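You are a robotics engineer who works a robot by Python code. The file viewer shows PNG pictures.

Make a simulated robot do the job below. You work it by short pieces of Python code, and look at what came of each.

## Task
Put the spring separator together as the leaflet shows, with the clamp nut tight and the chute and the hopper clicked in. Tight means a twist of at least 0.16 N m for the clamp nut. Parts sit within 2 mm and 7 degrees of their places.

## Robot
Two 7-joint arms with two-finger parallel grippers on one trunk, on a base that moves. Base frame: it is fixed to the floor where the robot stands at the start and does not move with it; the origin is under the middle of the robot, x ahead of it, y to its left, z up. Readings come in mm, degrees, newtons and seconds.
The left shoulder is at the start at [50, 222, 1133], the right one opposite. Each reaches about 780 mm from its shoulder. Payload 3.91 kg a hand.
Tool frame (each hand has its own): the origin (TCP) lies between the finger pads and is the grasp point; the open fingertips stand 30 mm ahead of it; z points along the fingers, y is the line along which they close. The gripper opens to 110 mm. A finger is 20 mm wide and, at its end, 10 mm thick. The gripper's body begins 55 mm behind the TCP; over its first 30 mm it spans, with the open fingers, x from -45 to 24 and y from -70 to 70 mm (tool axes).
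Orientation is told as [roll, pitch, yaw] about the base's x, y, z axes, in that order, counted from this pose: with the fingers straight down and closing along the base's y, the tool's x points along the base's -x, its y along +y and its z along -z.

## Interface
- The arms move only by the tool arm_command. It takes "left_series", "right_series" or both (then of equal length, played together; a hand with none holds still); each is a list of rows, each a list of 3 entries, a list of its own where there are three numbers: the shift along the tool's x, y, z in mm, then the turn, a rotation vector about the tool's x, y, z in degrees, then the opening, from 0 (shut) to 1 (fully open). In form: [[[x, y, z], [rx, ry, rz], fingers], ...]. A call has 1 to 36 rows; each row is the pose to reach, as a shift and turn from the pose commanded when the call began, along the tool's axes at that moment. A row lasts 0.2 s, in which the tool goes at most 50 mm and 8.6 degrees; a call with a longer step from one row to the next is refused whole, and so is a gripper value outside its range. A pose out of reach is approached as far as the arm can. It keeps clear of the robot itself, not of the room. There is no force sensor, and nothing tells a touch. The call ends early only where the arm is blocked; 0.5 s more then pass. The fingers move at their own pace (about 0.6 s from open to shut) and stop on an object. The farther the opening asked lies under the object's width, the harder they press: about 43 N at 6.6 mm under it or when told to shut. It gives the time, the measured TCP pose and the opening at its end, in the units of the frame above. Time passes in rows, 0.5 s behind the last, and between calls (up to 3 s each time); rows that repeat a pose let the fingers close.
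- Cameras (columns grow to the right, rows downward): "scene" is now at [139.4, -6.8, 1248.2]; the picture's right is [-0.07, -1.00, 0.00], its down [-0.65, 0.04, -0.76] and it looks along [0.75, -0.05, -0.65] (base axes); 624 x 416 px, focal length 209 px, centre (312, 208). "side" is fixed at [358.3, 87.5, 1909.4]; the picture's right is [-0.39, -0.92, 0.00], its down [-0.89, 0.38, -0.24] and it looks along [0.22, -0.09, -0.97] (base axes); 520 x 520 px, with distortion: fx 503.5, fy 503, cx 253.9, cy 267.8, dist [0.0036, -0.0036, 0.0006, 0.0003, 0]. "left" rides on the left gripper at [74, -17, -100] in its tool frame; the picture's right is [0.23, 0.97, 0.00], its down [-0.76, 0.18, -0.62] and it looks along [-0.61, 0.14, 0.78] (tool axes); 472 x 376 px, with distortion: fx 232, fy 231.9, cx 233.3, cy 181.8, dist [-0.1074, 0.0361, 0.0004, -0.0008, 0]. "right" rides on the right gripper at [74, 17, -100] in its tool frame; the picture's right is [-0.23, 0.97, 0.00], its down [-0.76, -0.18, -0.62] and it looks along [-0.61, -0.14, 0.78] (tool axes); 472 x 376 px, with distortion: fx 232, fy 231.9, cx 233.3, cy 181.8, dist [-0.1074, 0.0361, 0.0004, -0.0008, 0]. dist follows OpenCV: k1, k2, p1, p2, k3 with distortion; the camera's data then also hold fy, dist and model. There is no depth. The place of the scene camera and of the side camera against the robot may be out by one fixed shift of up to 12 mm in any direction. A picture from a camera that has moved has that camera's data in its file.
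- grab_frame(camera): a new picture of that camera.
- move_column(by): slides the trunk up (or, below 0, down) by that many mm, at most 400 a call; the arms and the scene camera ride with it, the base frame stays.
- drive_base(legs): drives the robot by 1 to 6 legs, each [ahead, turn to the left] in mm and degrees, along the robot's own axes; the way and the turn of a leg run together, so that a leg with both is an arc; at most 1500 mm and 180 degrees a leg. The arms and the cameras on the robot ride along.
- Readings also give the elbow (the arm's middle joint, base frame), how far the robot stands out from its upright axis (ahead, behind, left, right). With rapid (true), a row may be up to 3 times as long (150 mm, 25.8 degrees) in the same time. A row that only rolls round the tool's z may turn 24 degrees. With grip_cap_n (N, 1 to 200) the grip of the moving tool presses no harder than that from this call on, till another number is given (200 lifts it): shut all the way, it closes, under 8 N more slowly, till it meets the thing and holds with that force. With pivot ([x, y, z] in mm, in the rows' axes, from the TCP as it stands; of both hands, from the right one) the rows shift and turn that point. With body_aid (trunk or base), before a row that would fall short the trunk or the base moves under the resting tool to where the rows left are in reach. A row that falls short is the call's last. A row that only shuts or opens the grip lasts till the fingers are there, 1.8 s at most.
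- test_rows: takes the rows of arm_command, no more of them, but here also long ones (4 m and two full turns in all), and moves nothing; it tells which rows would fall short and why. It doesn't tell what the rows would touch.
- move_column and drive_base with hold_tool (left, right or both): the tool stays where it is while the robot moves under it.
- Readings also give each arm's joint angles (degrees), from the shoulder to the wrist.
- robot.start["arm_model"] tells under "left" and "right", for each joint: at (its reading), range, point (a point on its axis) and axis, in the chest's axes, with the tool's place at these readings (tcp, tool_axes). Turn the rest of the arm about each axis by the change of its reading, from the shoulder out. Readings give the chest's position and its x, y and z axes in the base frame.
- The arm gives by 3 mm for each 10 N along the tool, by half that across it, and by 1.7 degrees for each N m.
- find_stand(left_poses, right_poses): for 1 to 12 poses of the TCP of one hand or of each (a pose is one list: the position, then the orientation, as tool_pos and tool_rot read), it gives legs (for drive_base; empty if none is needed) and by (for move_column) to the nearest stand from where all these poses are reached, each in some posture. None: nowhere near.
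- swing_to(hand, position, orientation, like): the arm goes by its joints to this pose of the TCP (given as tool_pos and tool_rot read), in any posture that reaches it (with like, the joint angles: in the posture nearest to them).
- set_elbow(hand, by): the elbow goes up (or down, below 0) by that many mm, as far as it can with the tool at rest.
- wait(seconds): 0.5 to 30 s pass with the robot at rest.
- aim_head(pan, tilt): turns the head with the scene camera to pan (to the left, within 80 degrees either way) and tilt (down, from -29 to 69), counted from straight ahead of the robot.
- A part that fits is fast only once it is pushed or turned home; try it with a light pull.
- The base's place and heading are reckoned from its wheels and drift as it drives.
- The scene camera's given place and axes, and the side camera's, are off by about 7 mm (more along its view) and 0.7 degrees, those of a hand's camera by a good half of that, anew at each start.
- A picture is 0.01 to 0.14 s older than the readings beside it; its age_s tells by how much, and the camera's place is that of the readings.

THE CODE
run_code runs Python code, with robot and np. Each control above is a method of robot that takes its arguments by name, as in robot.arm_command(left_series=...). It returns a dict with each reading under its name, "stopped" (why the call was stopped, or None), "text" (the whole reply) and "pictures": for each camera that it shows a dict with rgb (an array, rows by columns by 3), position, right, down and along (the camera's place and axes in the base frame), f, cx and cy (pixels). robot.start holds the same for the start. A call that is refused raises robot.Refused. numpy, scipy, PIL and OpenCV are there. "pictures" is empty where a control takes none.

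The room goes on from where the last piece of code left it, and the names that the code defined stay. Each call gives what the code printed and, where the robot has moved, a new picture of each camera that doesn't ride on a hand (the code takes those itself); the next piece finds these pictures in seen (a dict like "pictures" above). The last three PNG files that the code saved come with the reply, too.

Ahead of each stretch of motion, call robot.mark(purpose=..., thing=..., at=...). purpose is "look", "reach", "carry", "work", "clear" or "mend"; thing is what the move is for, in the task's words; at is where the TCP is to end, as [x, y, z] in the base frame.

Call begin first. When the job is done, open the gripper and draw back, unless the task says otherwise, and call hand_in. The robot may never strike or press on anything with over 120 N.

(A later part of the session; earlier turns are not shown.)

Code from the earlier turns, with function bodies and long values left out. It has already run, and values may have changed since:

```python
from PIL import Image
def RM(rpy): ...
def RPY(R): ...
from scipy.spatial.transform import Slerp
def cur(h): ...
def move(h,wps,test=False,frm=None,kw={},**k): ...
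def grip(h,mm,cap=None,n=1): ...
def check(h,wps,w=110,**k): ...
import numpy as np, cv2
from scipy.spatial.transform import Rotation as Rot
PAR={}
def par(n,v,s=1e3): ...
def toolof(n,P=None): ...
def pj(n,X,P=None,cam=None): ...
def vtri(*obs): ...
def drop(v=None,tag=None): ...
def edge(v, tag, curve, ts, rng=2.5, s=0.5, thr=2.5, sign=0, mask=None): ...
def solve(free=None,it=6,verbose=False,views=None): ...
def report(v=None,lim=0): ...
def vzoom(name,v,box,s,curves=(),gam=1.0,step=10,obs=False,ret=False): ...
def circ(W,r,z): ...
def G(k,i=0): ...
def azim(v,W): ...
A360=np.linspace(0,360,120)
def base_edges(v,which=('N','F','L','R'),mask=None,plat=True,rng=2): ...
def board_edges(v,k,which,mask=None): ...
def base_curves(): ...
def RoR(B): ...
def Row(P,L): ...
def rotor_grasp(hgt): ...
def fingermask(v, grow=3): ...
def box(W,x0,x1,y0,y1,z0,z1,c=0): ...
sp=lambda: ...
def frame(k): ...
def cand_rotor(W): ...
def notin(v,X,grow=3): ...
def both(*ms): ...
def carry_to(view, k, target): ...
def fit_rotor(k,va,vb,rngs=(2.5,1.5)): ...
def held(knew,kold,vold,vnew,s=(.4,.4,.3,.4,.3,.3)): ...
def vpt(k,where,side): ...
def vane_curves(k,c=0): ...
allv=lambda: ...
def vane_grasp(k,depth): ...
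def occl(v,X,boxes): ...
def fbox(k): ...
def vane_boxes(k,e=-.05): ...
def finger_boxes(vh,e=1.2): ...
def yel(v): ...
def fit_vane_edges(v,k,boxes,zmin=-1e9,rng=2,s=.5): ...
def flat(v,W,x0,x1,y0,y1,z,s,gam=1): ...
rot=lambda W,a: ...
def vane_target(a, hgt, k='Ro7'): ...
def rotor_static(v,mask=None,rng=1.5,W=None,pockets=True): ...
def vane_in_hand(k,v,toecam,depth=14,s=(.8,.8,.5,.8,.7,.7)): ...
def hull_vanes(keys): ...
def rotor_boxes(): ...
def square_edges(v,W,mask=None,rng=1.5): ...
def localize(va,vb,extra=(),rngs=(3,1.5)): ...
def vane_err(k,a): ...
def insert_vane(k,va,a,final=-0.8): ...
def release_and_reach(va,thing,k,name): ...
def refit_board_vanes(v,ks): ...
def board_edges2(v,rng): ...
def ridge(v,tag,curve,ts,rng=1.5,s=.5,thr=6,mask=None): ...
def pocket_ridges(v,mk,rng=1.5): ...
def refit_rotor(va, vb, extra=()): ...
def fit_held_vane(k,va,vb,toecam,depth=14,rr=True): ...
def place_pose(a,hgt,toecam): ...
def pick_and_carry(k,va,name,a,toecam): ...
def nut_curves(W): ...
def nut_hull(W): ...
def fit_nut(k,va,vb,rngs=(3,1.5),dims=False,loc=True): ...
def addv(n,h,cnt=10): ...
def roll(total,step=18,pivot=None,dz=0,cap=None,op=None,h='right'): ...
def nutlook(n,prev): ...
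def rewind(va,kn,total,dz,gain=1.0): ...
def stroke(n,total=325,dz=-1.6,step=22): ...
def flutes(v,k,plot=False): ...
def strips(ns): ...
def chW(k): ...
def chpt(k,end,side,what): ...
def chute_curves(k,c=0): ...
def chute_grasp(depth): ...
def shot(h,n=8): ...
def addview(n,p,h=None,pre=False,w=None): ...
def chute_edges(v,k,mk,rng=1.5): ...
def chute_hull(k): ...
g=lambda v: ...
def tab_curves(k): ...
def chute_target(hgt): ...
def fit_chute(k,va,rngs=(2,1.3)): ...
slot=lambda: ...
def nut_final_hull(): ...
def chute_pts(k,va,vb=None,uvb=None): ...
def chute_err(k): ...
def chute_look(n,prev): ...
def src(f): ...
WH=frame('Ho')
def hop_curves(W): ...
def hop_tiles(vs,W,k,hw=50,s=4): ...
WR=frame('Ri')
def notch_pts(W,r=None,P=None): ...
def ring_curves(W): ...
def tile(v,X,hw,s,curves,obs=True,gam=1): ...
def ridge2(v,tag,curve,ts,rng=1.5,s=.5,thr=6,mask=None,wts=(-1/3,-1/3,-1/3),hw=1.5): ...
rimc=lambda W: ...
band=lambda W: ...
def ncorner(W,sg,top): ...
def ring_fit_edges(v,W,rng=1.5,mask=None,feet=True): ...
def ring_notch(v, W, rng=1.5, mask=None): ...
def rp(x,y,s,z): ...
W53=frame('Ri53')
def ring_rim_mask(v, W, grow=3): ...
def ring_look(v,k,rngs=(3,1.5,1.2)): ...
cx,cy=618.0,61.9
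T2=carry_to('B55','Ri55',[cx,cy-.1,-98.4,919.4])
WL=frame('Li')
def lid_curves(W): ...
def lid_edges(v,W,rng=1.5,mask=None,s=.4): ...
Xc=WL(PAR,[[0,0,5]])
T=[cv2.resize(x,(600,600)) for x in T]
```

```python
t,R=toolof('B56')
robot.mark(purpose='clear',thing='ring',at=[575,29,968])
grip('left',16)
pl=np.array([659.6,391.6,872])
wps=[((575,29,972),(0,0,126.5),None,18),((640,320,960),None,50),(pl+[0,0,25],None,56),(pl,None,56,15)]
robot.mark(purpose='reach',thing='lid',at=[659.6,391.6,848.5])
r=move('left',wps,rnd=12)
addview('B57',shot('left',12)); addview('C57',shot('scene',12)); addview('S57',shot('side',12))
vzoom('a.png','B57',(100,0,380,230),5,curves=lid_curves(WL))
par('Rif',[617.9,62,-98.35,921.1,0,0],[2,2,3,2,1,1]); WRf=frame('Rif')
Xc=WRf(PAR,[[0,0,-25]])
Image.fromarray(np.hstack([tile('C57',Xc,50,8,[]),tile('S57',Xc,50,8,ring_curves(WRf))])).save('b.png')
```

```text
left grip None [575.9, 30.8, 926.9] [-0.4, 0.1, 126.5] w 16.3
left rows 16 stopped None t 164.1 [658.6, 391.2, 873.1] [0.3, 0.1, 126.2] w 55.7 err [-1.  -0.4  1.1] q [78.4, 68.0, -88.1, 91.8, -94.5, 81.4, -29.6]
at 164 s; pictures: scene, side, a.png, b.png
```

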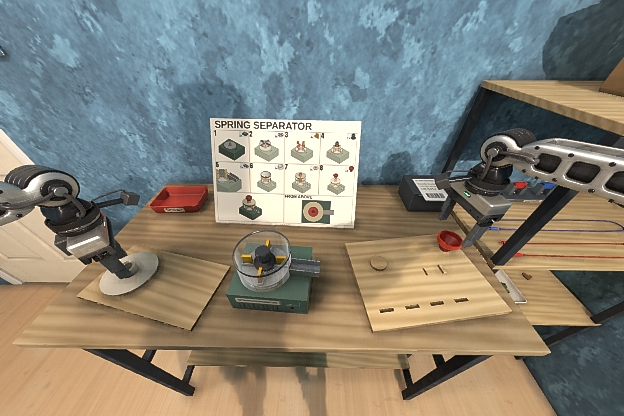

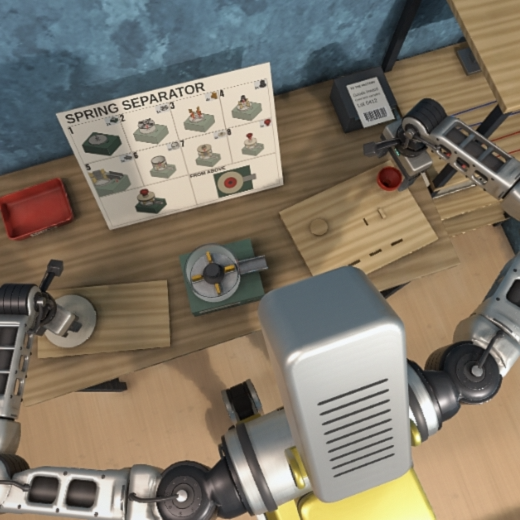

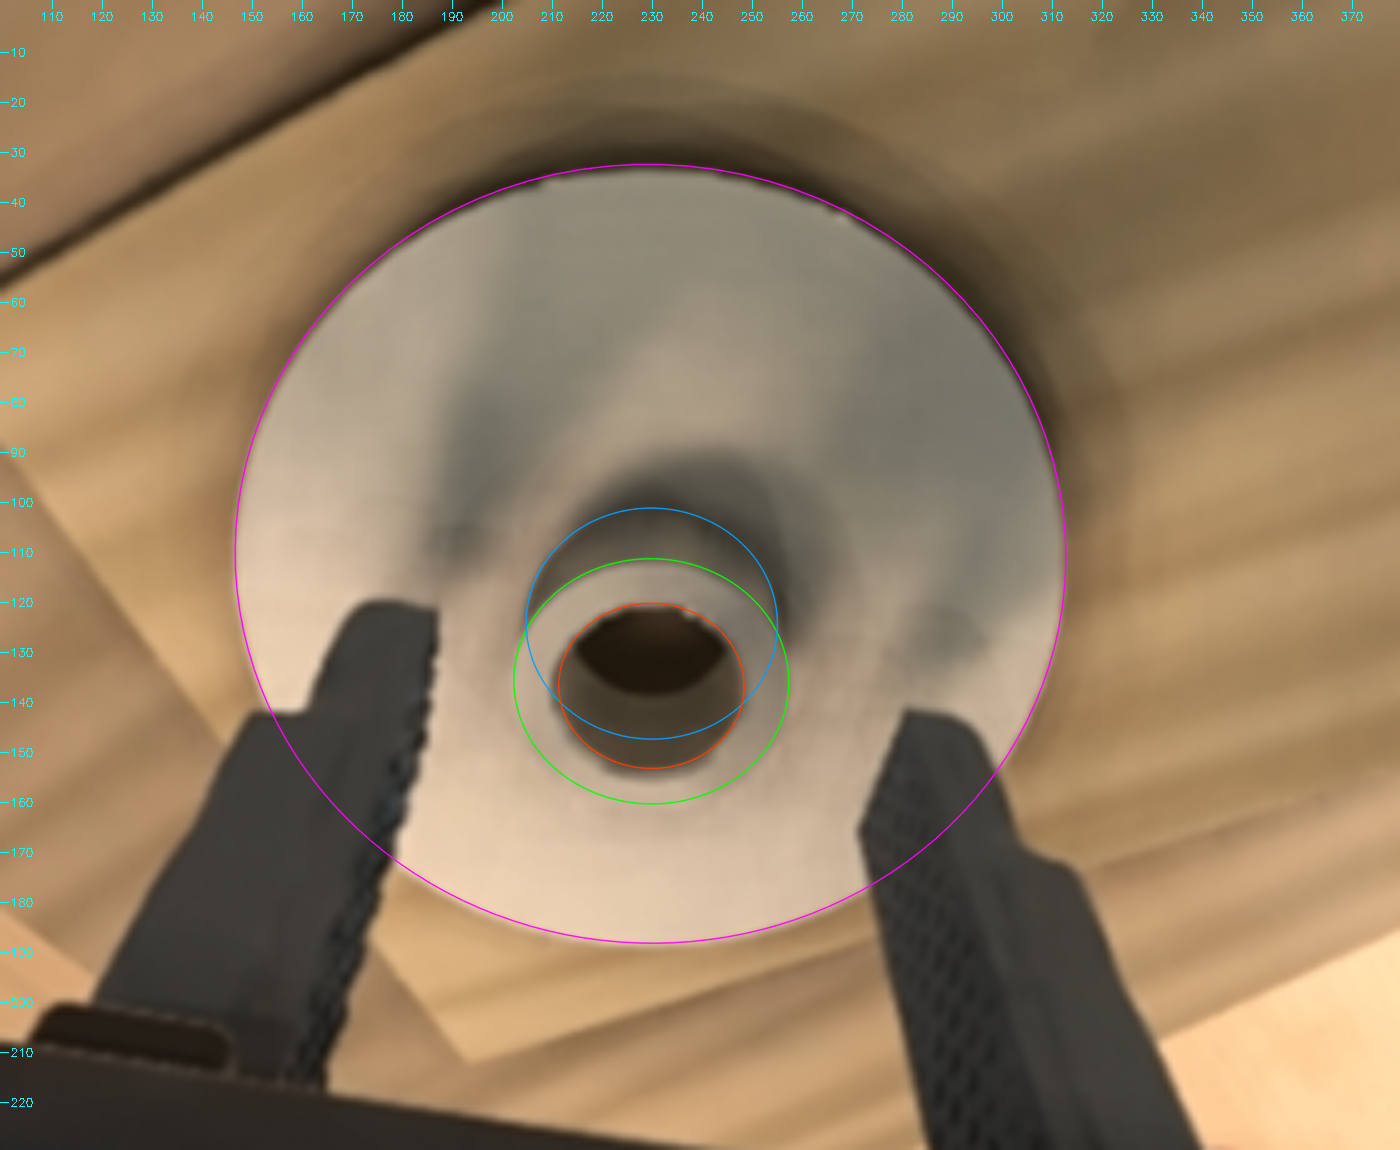

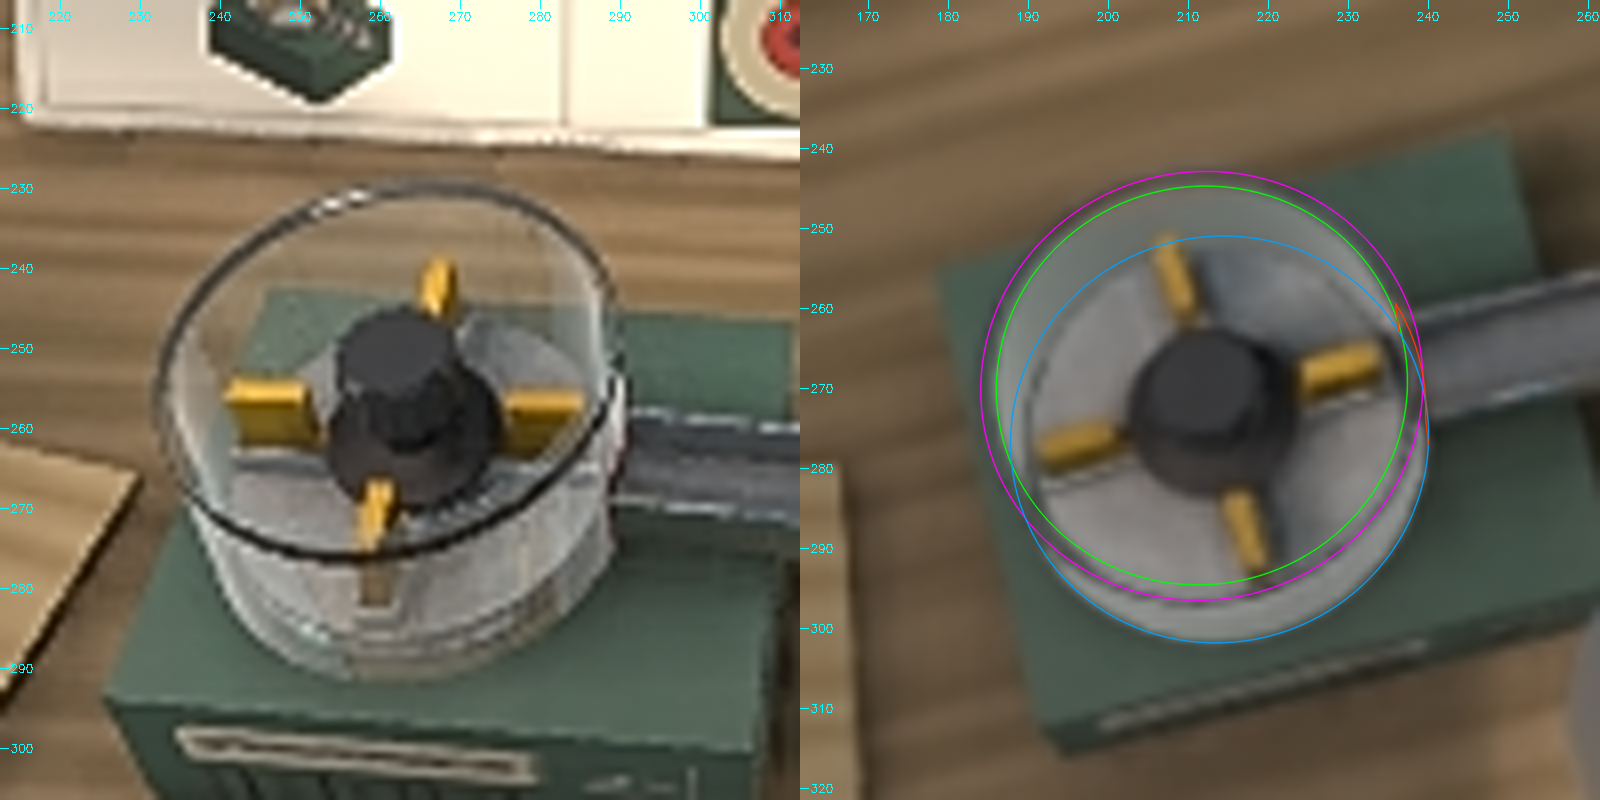

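```python
par('Lb',[4.],[6.])
for rng in(2,1.3):
    lid_edges('B57',WL,rng); drop('B57','lHubB')
    edge('B57','lBore',circ(WL,G('Ld',3),lambda P:-P['Lb'][0]),azim('B57',WL)+180+np.linspace(-50,50,14),rng=rng+1.5)
    board_edges('B57','KL','NL',mask=both(fingermask('B57'),notin('B57',[circ(WL,61,0)(PAR,A360)])))
    solve(free=['Li','Ld','Lb','v_B57','v_B51','v_B52','v_L2','KL'],it=4);print(PAR['Li'].round(2),PAR['Ld'].round(2),PAR['Lb'].round(2),PAR['v_B57'].round(2),PAR['KL'].round(1))
report('B57')
t,R=toolof('B57');print(t.round(2),RPY(R).round(2))
for v in('C57','S57'):
    base_edges(v,'NFLR',plat=False,mask=notin(v,[np.vstack([circ(WRf,58,0)(PAR,A360),circ(WRf,58,-61)(PAR,A360)])]+chute_hull('Ch49'),2),rng=1.5)
    ridge2(v,'rim',band(WRf),np.linspace(0,360,60,endpoint=False),rng=1.3,s=.6)
    edge(v,'foot',circ(WRf,G('Rid',0),lambda P:-P['Rid'][2]),azim(v,WRf)+np.linspace(-50,50,20),rng=1.3,s=.6)
solve(free=['Rif','v_C57','v_S57'],it=4);print(PAR['Rif'].round(2),PAR['v_C57'].round(2),PAR['v_S57'].round(2));report('C57');report('S57')
```

```text
[659.6  391.51   0.   815.91   0.02   0.05] [58.26 17.77 17.5  11.98  4.  ] [4.08] [ 0.27 -0.57 -0.14 -0.   -0.04  0.02] [637.5 321.7 -17.6 808.4  73.4 143.9]
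[659.5  391.31   0.   816.07   0.12   0.09] [58.14 17.72 17.5  11.95  4.  ] [4.16] [ 0.02 -0.66 -0.45 -0.01 -0.03  0.04] [637.6 322.1 -17.6 807.9  73.9 144.4]
B57 lDisc 55 mean 0.10 rms 0.18
B57 lHubT 14 mean -0.03 rms 0.16
B57 lHole 23 mean -0.03 rms 0.24
B57 lBore 14 mean 0.01 rms 0.07
B57 eKLN 22 mean -0.10 rms 0.21
B57 eKLL 18 mean 0.13 rms 0.15
[658.01 390.45 871.62] [  0.16   0.03 126.31]
[618.75  62.47 -98.46 920.66  -0.05  -0.23] [ 0.06 -0.19  0.03 -0.06 -0.02 -0.03] [ 0.   -0.    0.   -0.   -0.01 -0.  ]
C57 eBN 30 mean -0.09 rms 0.25
C57 eBF 8 mean -0.04 rms 0.18
C57 eBL 10 mean 0.07 rms 0.11
C57 eBR 15 mean -0.43 rms 0.73
C57 rim 52 mean 0.22 rms 0.38
C57 foot 20 mean 0.29 rms 0.35
S57 eBN 28 mean -0.36 rms 0.57
S57 eBF 10 mean -0.03 rms 0.15
S57 eBL 18 mean -0.00 rms 0.11
S57 eBR 18 mean 0.09 rms 0.11
S57 rim 55 mean 0.38 rms 0.55
S57 foot 20 mean -0.01 rms 0.08
at 164 s; pictures: none, as the robot has not moved
```

```python
pg=np.array([PAR['Li'][0],PAR['Li'][1],PAR['Li'][3]+33])
r=move('left',[(pg+[0,0,12],(0,0,126.3),52,10),(pg,(0,0,126.3),48,10)],frm=toolof('B57'))
grip('left',0,30)
addview('B58',shot('left',12))
par('Li58',PAR['Li'].copy(),[2,2,.001,.5,1,1]); W58=frame('Li58')
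def lid_held_edges(v,W,rng):
    mk=fingermask(v,2);a=azim(v,W)
    edge(v,'lDisc',circ(W,G('Ld',0),0),np.linspace(0,360,90,endpoint=False),rng=rng,mask=mk,s=.4)
    edge(v,'lHubT',circ(W,G('Ld',1),G('Ld',2)),a+np.linspace(-50,50,16),rng=rng,mask=mk,s=.4)
    edge(v,'lHole',circ(W,G('Ld',3),G('Ld',2)),np.linspace(0,360,30,endpoint=False),rng=rng,mask=mk,s=.4)
    edge(v,'lBore',circ(W,G('Ld',3),lambda P:-P['Lb'][0]),a+180+np.linspace(-40,40,12),rng=rng,s=.4)
for rng in(3,1.5):
    lid_held_edges('B58',W58,rng); board_edges('B58','KL','NL',mask=both(fingermask('B58'),notin('B58',[circ(W58,61,0)(PAR,A360)])))
    solve(free=['Li58','v_B58'],it=3); print(PAR['Li58'].round(2),PAR['v_B58'].round(2))
report('B58')
def inhand(v,k):
    t,R=toolof(v);B=PAR[k];return ((np.array([B[0],B[1],B[3]])-t)@R).round(2),np.degrees(RoR(B)[:,2]@R)[:2].round(2)
print(inhand('B58','Li58'))
vzoom('a.png','B58',(100,0,380,230),5,curves=lid_curves(W58),obs=True)
```

```text
left rows 4 stopped None t 165.2 [661.4, 391.9, 850.0] [0.0, -0.3, 126.3] w 48.6 err [1.9 0.6 0.9] q [78.4, 66.6, -92.1, 89.9, -94.9, 77.6, -29.7]
left grip None [661.4, 391.9, 850.0] [-0.1, -0.3, 126.3] w 35.0
[660.53 393.05  -0.   816.03   0.48  -0.31] [ 0.26 -0.3  -0.34  0.   -0.01  0.01]
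[660.59 393.27   0.   816.02   0.22   0.11] [ 0.27 -0.33 -0.33  0.   -0.02  0.01]
B58 lDisc 64 mean -0.02 rms 0.14
B58 lHubT 14 mean 0.09 rms 0.16
B58 lHole 21 mean -0.03 rms 0.49
B58 lBore 12 mean -0.05 rms 0.07
B58 eKLN 15 mean -0.03 rms 0.13
(array([-1.48, -0.16, 32.98]), array([-0.07, -0.05]))
at 166 s; pictures: scene, side, a.png
```

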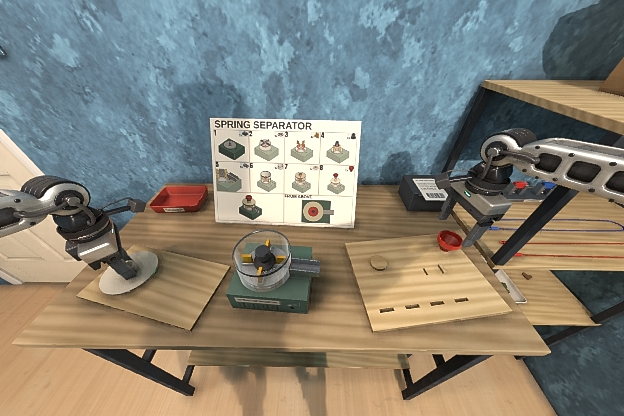

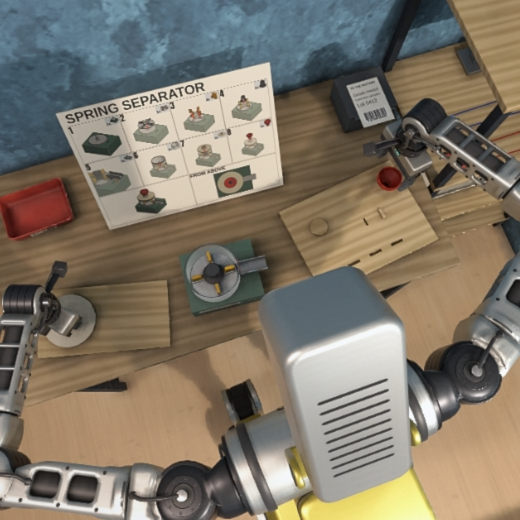

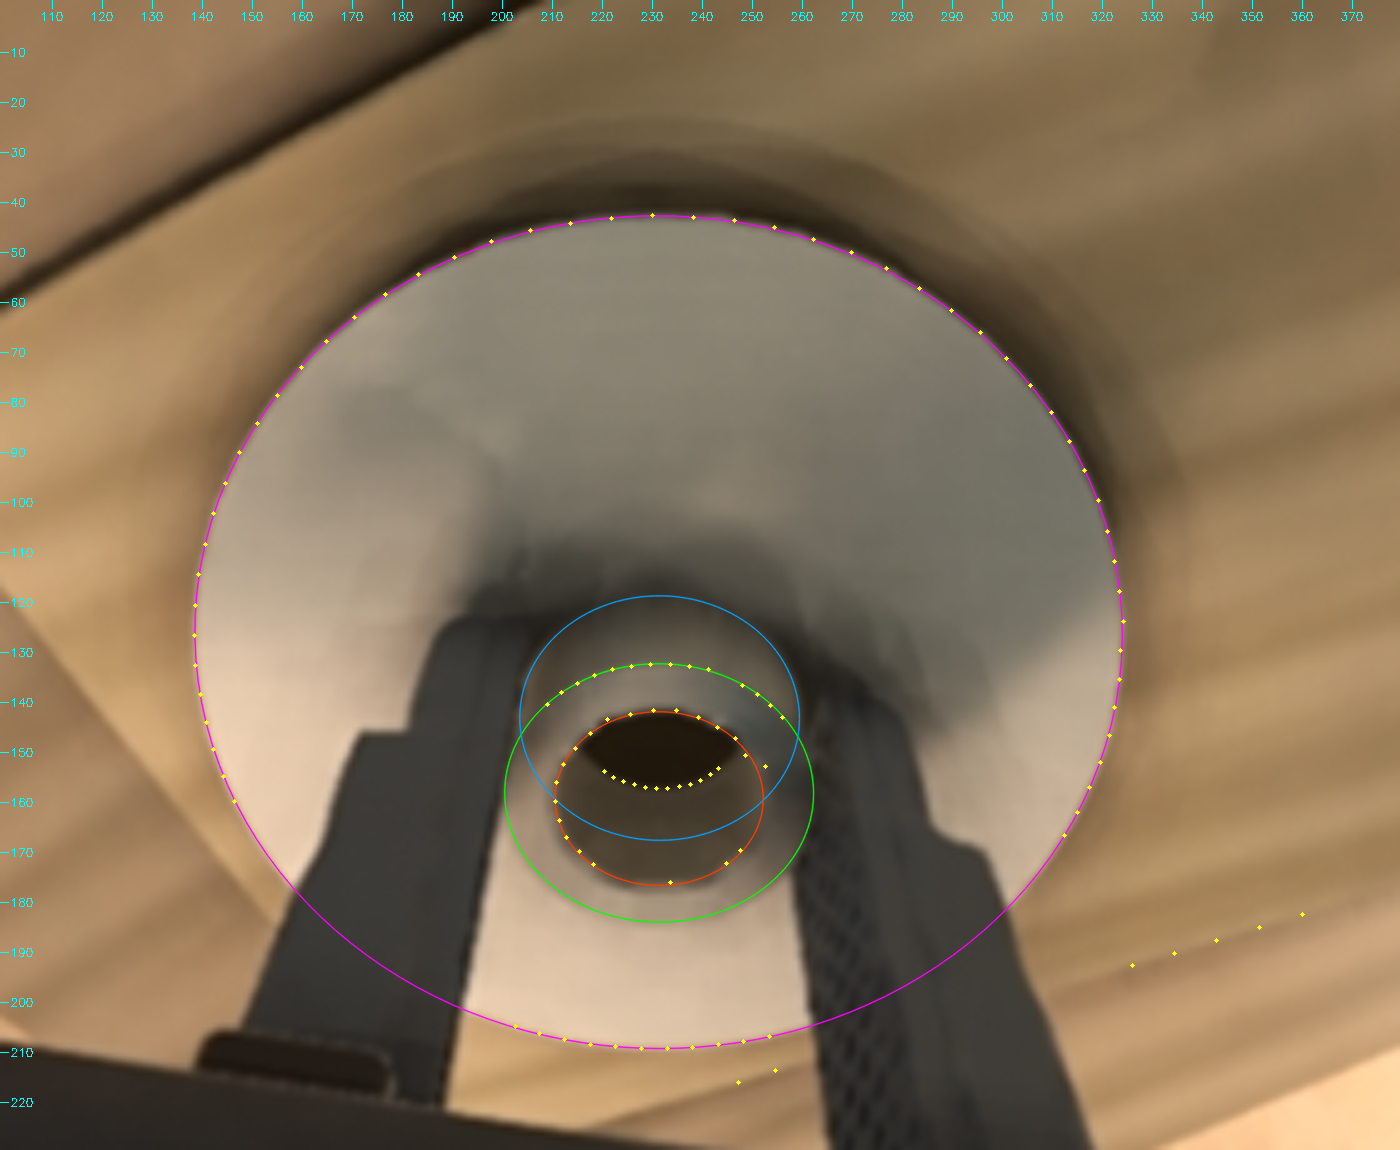

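```python
lx,ly=618.2,62.2
def lp(x,y,z): return carry_to('B58','Li58',[x,y,0,z])
x0_,y0_=PAR['Li58'][:2]
wps=[(*lp(x0_,y0_,838),0,16),(*lp(640,260,950),0),(*lp(lx,ly,953),0),(*lp(lx,ly,936),0,10)]
robot.mark(purpose='carry',thing='lid',at=[float(x) for x in lp(lx,ly,925)[0].round(1)])
r=move('left',wps,frm=toolof('B58'))
addview('B59',shot('left',12)); addview('C59',shot('scene',12))
held('Li59','Li58','B58','B59'); W59=frame('Li59'); print(PAR['Li59'].round(2))
vzoom('a.png','B59',(60,0,420,240),4,curves=lid_curves(W59)+base_curves()[:1]+chute_curves('Ch49',3)+[(circ(WRf,56.2,-61)(PAR,A360),1)])
Image.fromarray(tile('C59',WRf(PAR,[[0,0,-5]]),50,9,[])).save('b.png')
```

```text
left rows 14 stopped None t 169.1 [618.5, 61.0, 969.0] [0.1, 0.0, 126.3] w 35.0 err [-0.4  0.1  0. ] q [92.1, 26.8, -87.0, 104.3, -87.2, 93.3, 23.9]
[617.63  62.47  -0.04 936.26  -0.16   0.06]
at 169 s; pictures: scene, side, a.png, b.png
```

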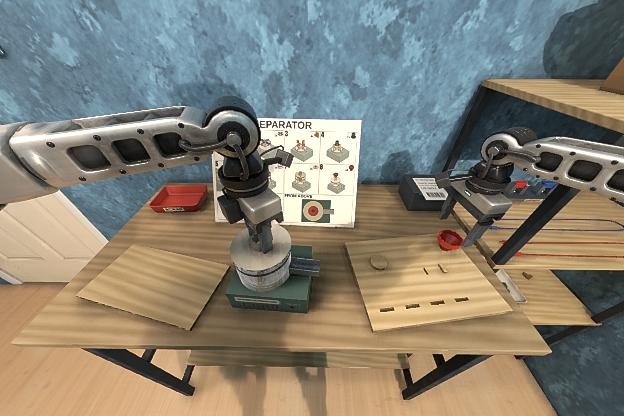

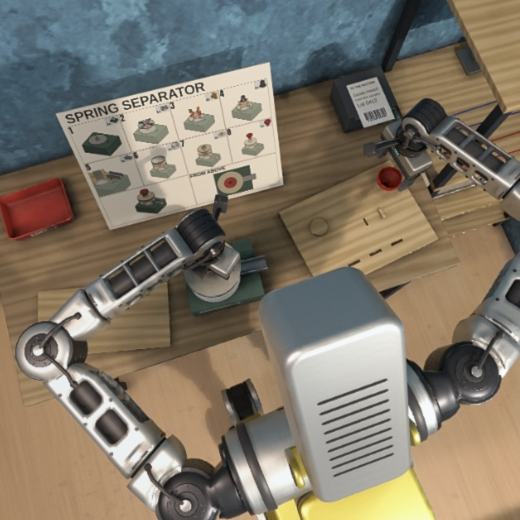

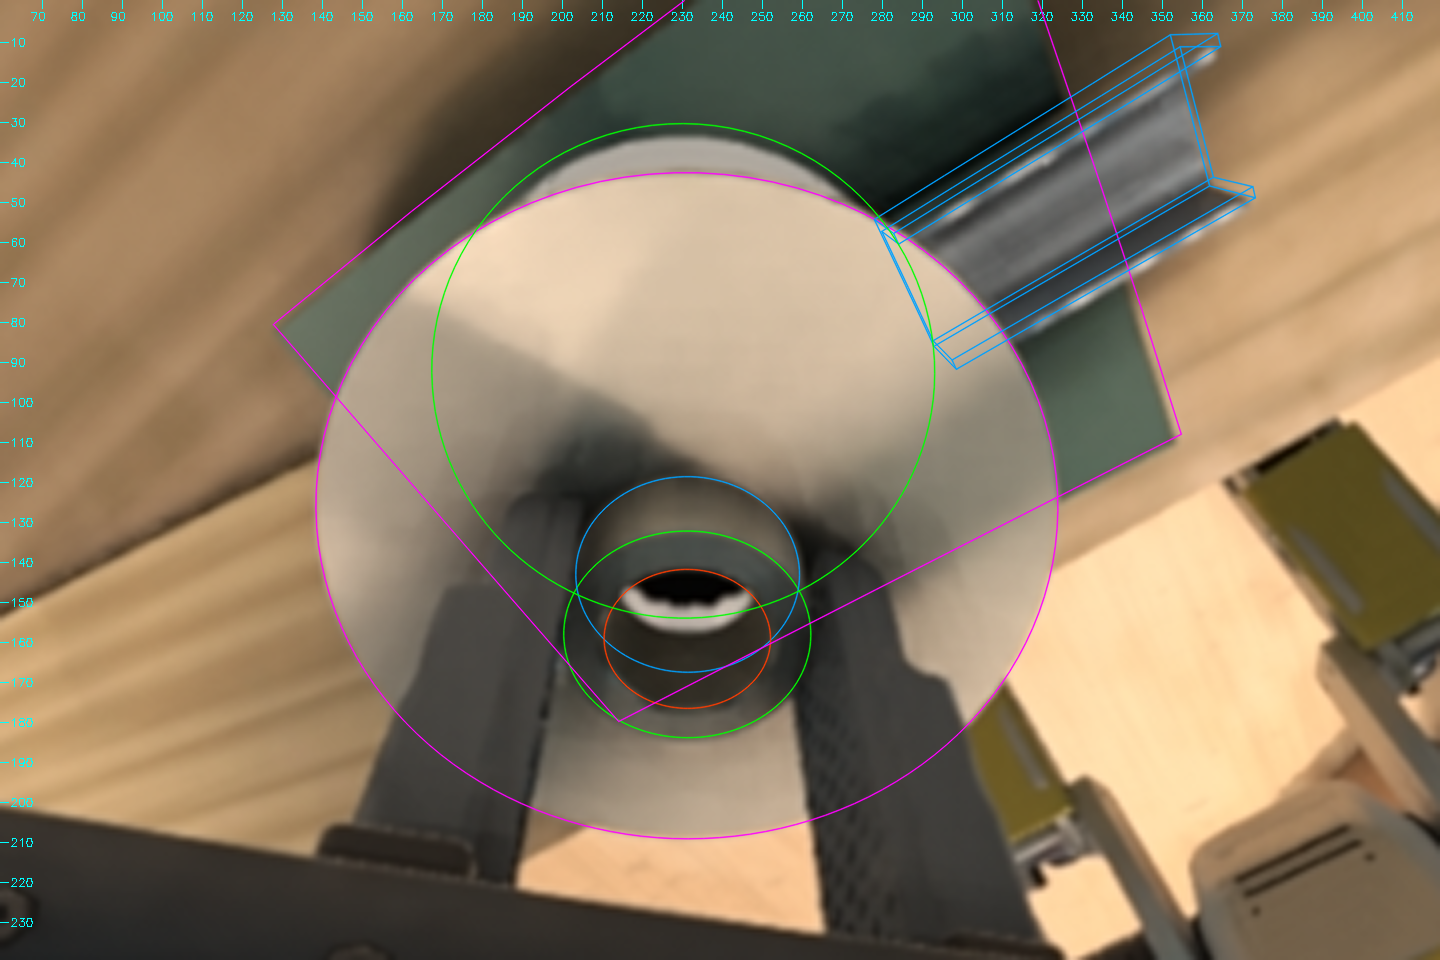

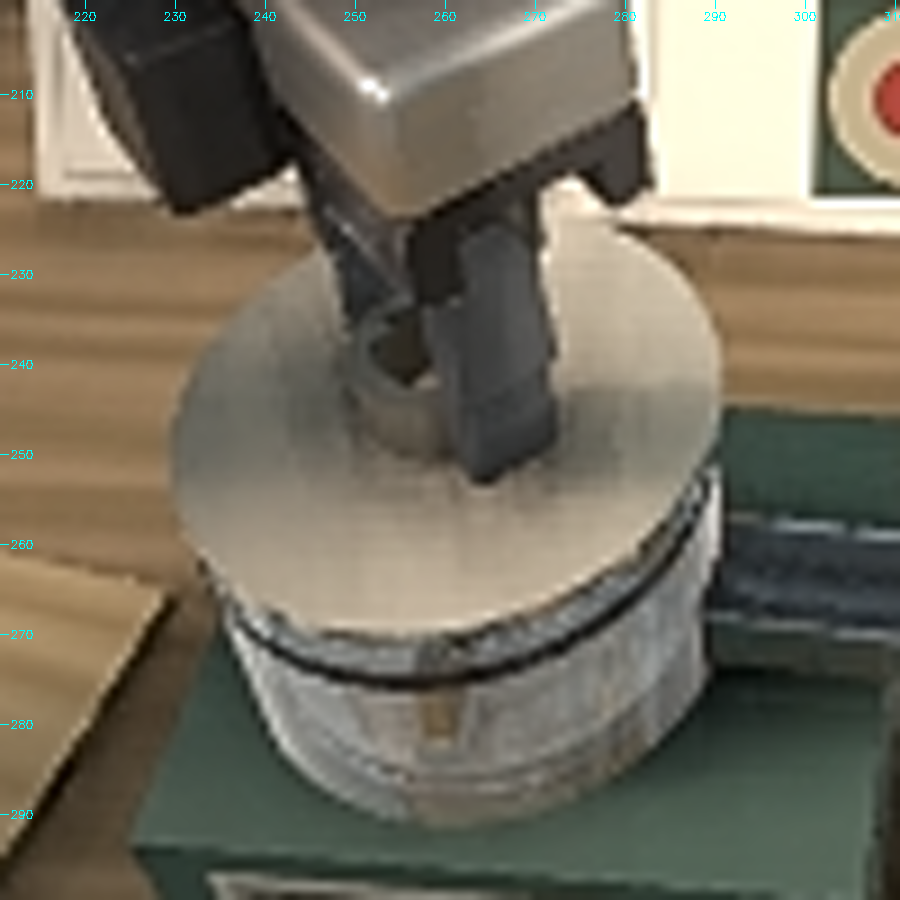

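```python
par('Rf2',[618.2,62.2,-98.4,921.1,0,0],[.5,.5,.5,.05,.02,.02]); WR2=frame('Rf2')
def lid_look(v,k,rngs=(3.5,2,1.3)):
    W=frame(k)
    for rng in rngs:
        mk=both(fingermask(v),notin(v,[circ(W,58.5,0)(PAR,A360)],2))
        base_edges(v,'NFLR',plat=False,mask=both(mk,notin(v,chute_hull('Ch49'),3)),rng=rng)
        edge(v,'foot',circ(WR2,G('Rid',0),lambda P:-P['Rid'][2]),azim(v,WR2)+np.linspace(-38,38,20),rng=rng,mask=mk,s=.4)
        lid_held_edges(v,W,1.5)
        solve(it=3,free=['v_'+v,k,'Rf2'])
    print('view corr',PAR['v_'+v].round(2),'ring',PAR['Rf2'].round(2)); print(k,PAR[k].round(2)); report(v); print('in hand',inhand(v,k))
    vzoom('a.png',v,(60,0,420,240),4,curves=lid_curves(W)+base_curves()[:1]+chute_curves('Ch49',3)+[(circ(WR2,56.2,-61)(PAR,A360),1)],obs=True)
lid_look('B59','Li59')
```

```text
view corr [ 1.01 -1.35 -0.02 -0.06 -0.04  0.08] ring [618.21  62.27 -98.4  921.1    0.     0.  ]
Li59 [618.54  61.16  -0.04 936.29  -0.14   0.04]
B59 eBN 4 mean -0.13 rms 0.13
B59 eBF 20 mean 0.02 rms 0.34
B59 eBL 2 mean -0.01 rms 0.08
B59 eBR 12 mean 0.08 rms 0.18
B59 foot 15 mean 0.00 rms 0.08
B59 lDisc 64 mean 0.00 rms 0.35
B59 lHubT 14 mean -0.00 rms 0.29
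B59 lHole 17 mean 0.05 rms 0.34
B59 lBore 12 mean -0.22 rms 0.29
in hand (array([-1.61, -0.12, 32.92]), array([ 0.  , -0.03]))
at 169 s; pictures: a.png
```

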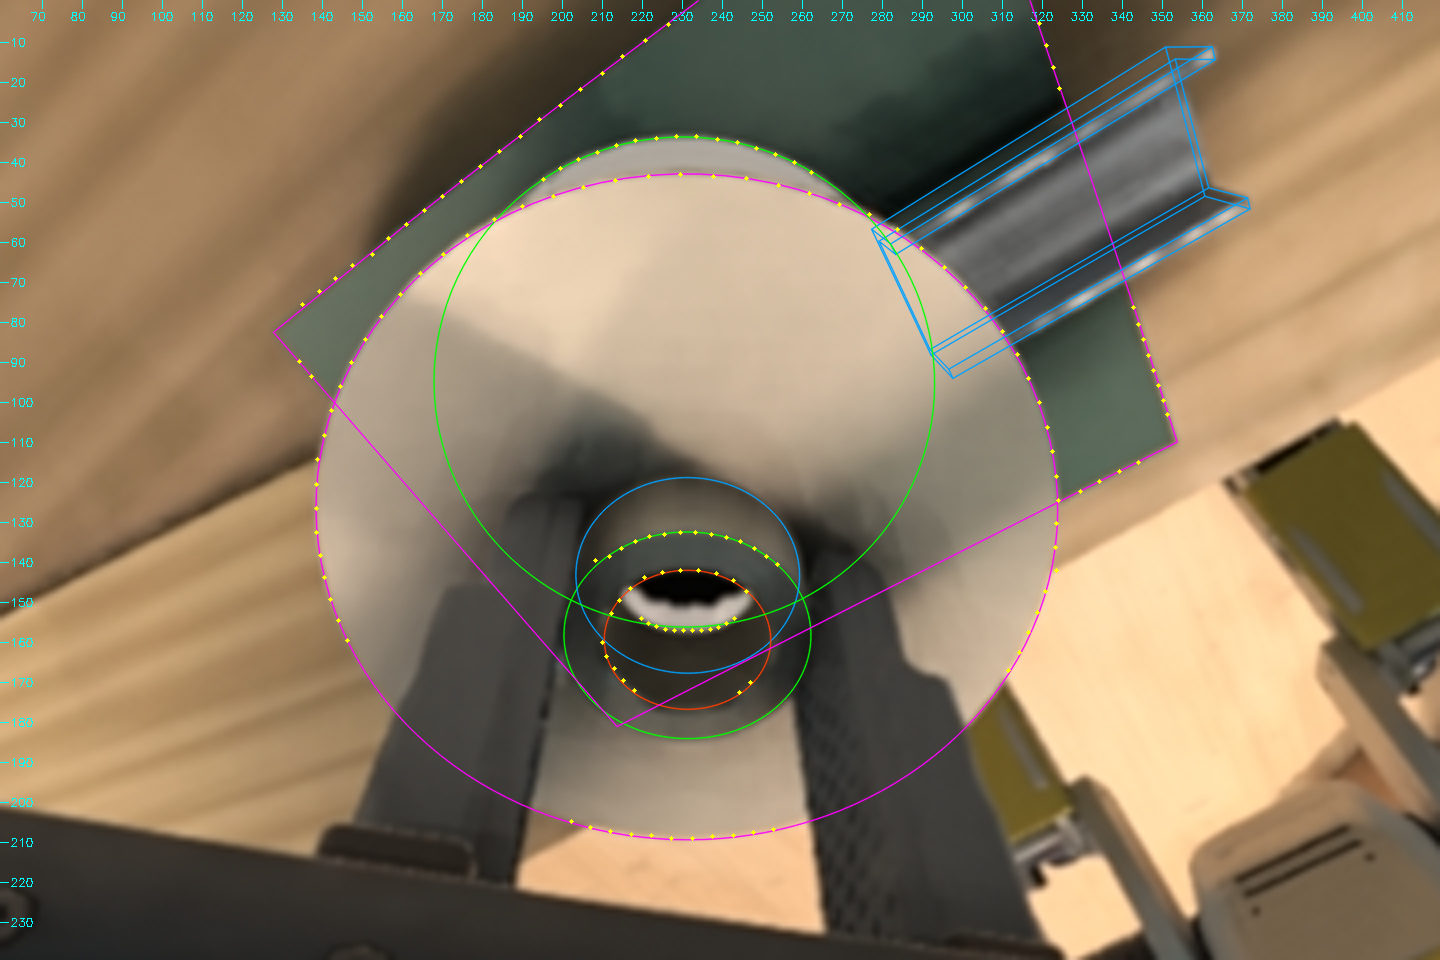

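```python
T1=carry_to('B59','Li59',[618.15,62.15,0,932.5]);T2=carry_to('B59','Li59',[618.15,62.15,0,923])
r=move('left',[(*T1,0,2.5),(*T2,0,3)],frm=toolof('B59'),rnd=2)
addview('B60',shot('left',12)); addview('C60',shot('scene',12)); held('Li60','Li59','B59','B60'); lid_look('B60','Li60')
Image.fromarray(tile('C60',WRf(PAR,[[0,0,-5]]),50,9,[])).save('b.png')
```

```text
left rows 6 stopped None t 170.5 [618.2, 62.3, 959.0] [-0.1, 0.0, 126.3] w 35.0 err [-0.8  1.5  3.1] q [91.1, 27.1, -87.7, 104.8, -88.4, 92.5, 24.0]
view corr [ 0.22 -1.51  0.29 -0.04  0.01  0.06] ring [618.2   62.27 -98.4  921.1    0.     0.  ]
Li60 [617.39  62.3   -0.16 925.93  -0.14  -0.4 ]
B60 eBN 5 mean -0.11 rms 0.12
B60 eBF 19 mean 0.08 rms 0.34
B60 eBL 3 mean -0.07 rms 0.07
B60 eBR 11 mean 0.09 rms 0.11
B60 foot 18 mean 0.05 rms 0.21
B60 lDisc 63 mean -0.18 rms 0.41
B60 lHubT 14 mean 0.11 rms 0.21
B60 lHole 22 mean -0.01 rms 0.22
B60 lBore 12 mean 0.38 rms 0.55
in hand (array([-1.56, -0.13, 33.46]), array([-0.37,  0.16]))
at 171 s; pictures: scene, side, a.png, b.png
```

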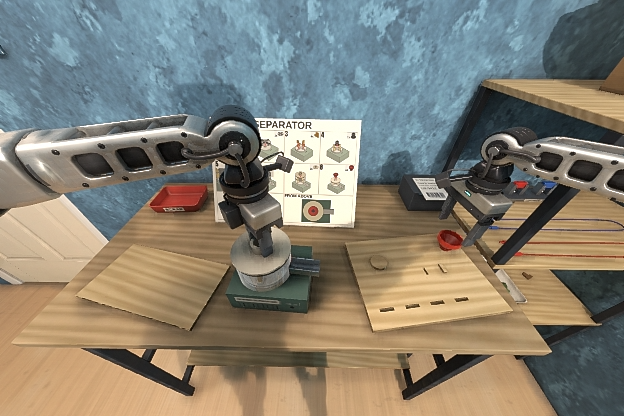

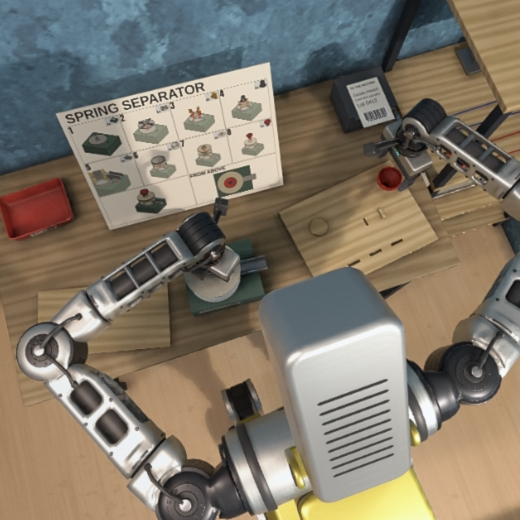

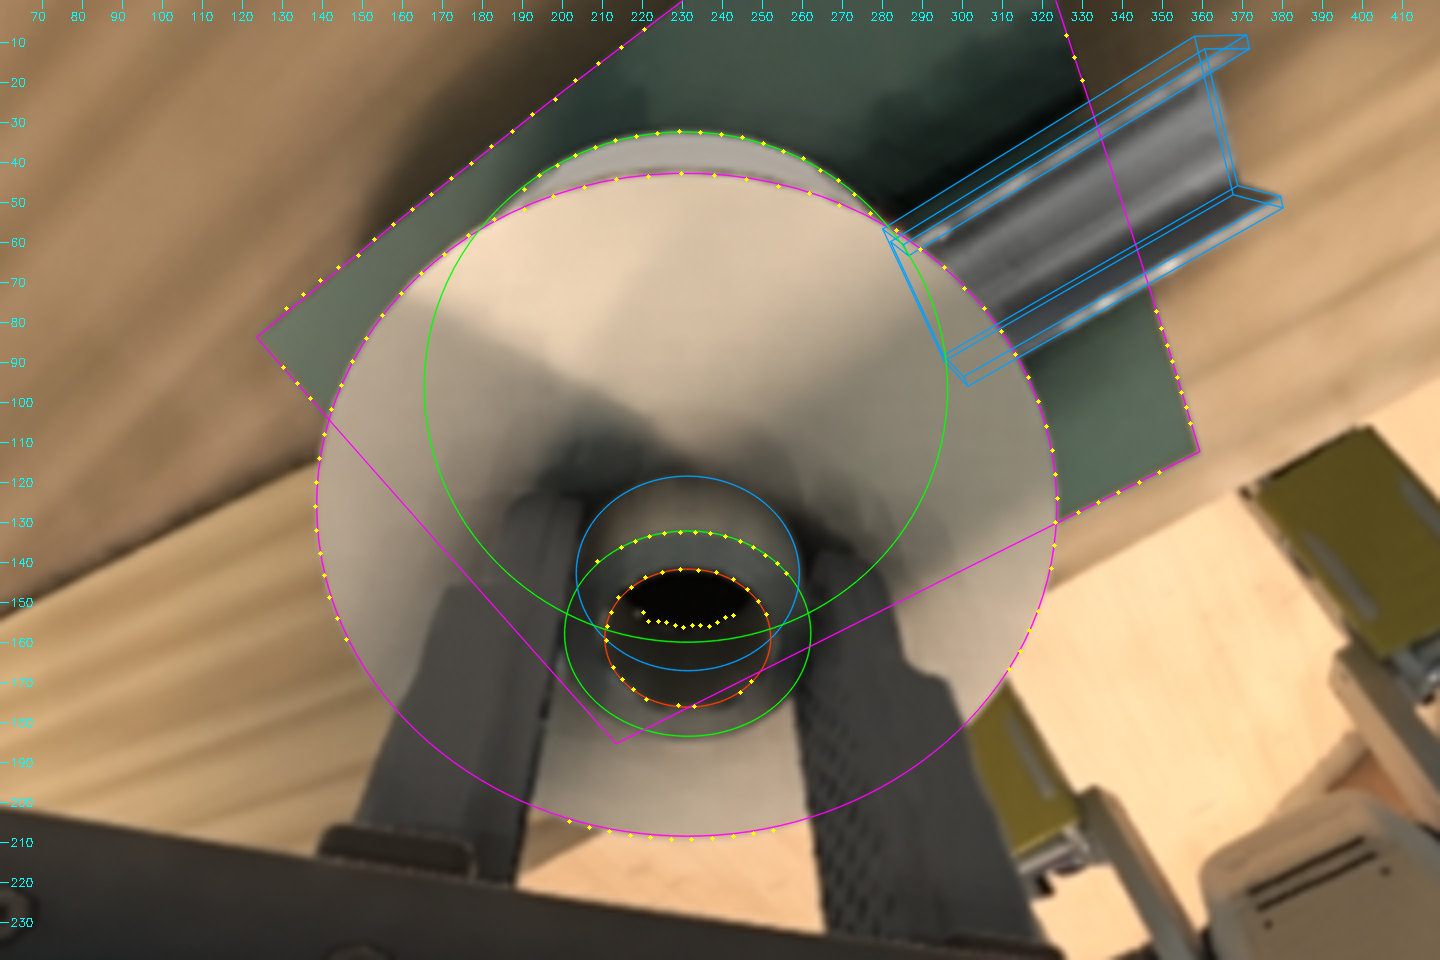

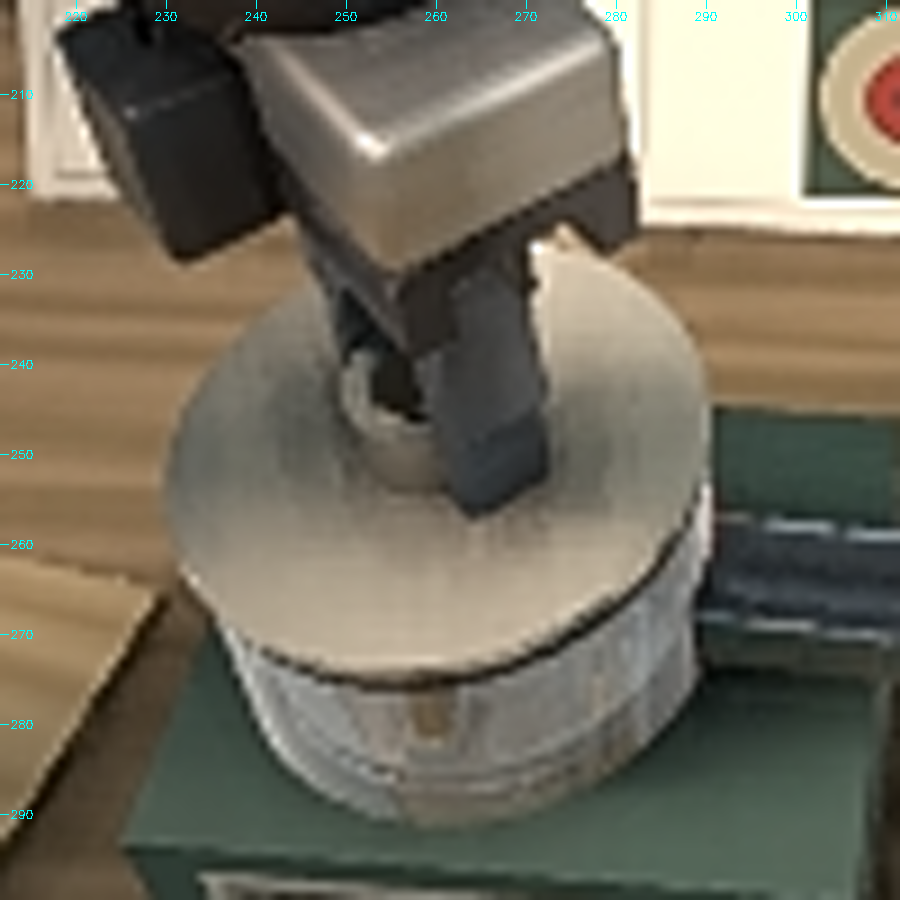

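```python
Rend=RM((0,80,93)); Rmid=Slerp([0,1],Rot.from_matrix([cur('left')[1],Rend]))(.55).as_matrix()
wps=[((618.2,63,987),None,None,14),((612,165,985),Rmid,44),((605,205,940),Rend,40)]
check('left',wps); move('left',wps,test=True)
# what the camera would see from there
def pj_from(t,R,X,h='left'):
    t0,R0=toolof('B60'); Xt=(np.atleast_2d(X)-t)@R
    return pj('B60',t0+Xt@R0.T)
print(pj_from(np.array([605,205,940.]),Rend,[[618,62,943.5],[618,62,965],[618,62,1000],[618,62,860],[560,62,926],[676,62,926]]).round())
```

```text
[618.  62. 966.] [ -0.   0. 126.] zmin 936.0 leaf 204.0 [ 92.  27. -87. 105. -88.  93.  24.] [ 537.  339. 1140.]
[618.  64. 979.] [ -0.   0. 126.] zmin 949.0 leaf 211.0 [ 93.  27. -86. 105. -86.  94.  24.] [ 536.  340. 1146.]
[618.  73. 985.] [  1.   3. 125.] zmin 954.0 leaf 220.0 [ 93.  31. -85. 107. -86.  93.  22.] [ 529.  356. 1145.]
[617.  86. 987.] [  2.  10. 123.] zmin 955.0 leaf 230.0 [ 91.  38. -82. 112. -87.  87.  17.] [ 511.  386. 1136.]
[616. 101. 986.] [  4.  16. 121.] zmin 953.0 leaf 229.0 [ 88.  45. -80. 116. -87.  82.  12.] [ 488.  416. 1126.]
[615. 117. 986.] [  5.  23. 119.] zmin 953.0 leaf 229.0 [ 85.  52. -78. 119. -86.  75.   4.] [ 462.  443. 1117.]
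[614. 133. 986.] [  7.  30. 117.] zmin 952.0 leaf 229.0 [ 81.  59. -76. 120. -83.  69.  -5.] [ 433.  465. 1109.]
[613. 148. 985.] [  7.  37. 116.] zmin 952.0 leaf 229.0 [ 77.  65. -74. 120. -77.  62. -15.] [ 405.  482. 1104.]
[612. 162. 981.] [  8.  43. 114.] zmin 949.0 leaf 227.0 [ 72.  70. -72. 120. -70.  56. -28.] [ 379.  494. 1100.]
[611. 172. 975.] [  9.  50. 112.] zmin 946.0 leaf 226.0 [ 67.  73. -71. 118. -61.  52. -42.] [ 361.  500. 1096.]
[609. 180. 968.] [  9.  57. 110.] zmin 941.0 leaf 225.0 [ 61.  75. -69. 115. -51.  49. -57.] [ 349.  504. 1091.]
[608. 187. 960.] [  9.  64. 107.] zmin 936.0 leaf 213.0 [ 55.  76. -67. 112. -40.  49. -73.] [ 342.  505. 1085.]
[607. 195. 951.] [  7.  71. 103.] zmin 924.0 leaf 202.0 [ 49.  75. -65. 107. -29.  52. -87.] [ 339.  504. 1075.]
[605. 202. 943.] [ 3. 78. 97.] zmin 910.0 leaf 190.0 [ 44.  73. -63. 102. -21.  57. -99.] [ 340.  501. 1063.]
[605. 205. 940.] [-0. 80. 93.] zmin 905.0 leaf 186.0 [  42.   73.  -63.  101.  -19.   59. -103.] [ 341.  499. 1058.]
15 rows: every row is in reach
[[233.  60.]
 [238.  36.]
 [249. -11.]
 [218. 130.]
 [285.  92.]
 [171.  63.]]
at 171 s; pictures: scene, side
```

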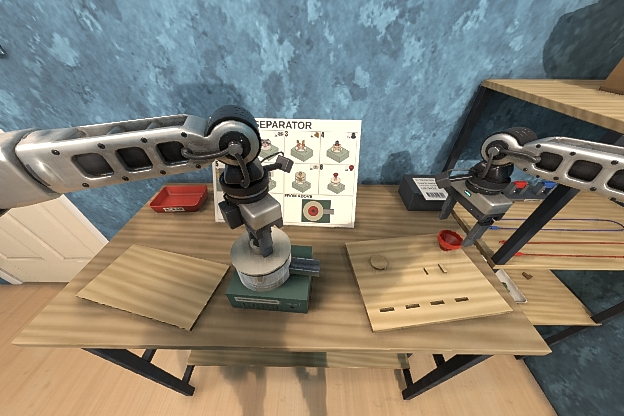

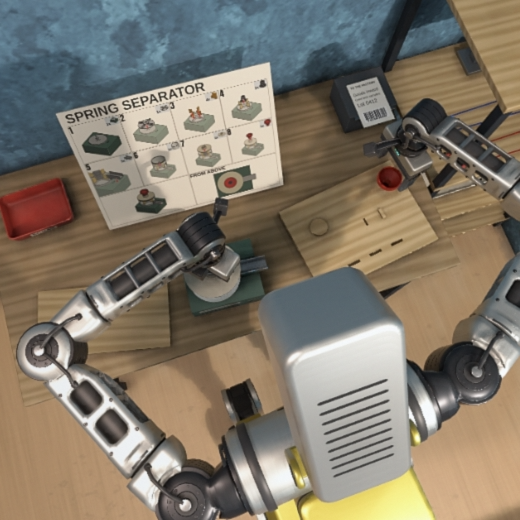

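```python
robot.mark(purpose='clear',thing='lid',at=[605,215,945])
grip('left',48)
wps=[((618.2,63,989),None,None,14),((612,170,987),Rmid,44),((605,215,945),Rend,40)]
r=move('left',wps,rnd=15)
addview('B61',shot('left',12)); addview('C61',shot('scene',12)); addview('S61',shot('side',12)); addview('A61',shot('right',12))
par('Lf',[617.8,62.3,0,926,0,0],[2,2,.001,2,1,1]); WLf=frame('Lf')
vzoom('a.png','B61',(150,10,320,170),8,curves=lid_curves(WLf)+base_curves()[:1]+ring_curves(WR2)[::2])
vzoom('b.png','B61',(150,10,320,170),8)
vzoom('c.png','A61',(170,70,300,180),10,curves=hop_curves(WH))
```

```text
left grip None [618.3, 63.2, 958.2] [0.0, 0.0, 126.3] w 48.0
left rows 15 stopped None t 174.5 [604.6, 214.3, 945.7] [-1.1, 79.9, 92.2] w 39.8 err [-0.4 -0.7  0.7] q [44.0, 74.2, -64.7, 100.3, -17.3, 59.5, -103.8]
at 175 s; pictures: scene, side, a.png, b.png, c.png
```

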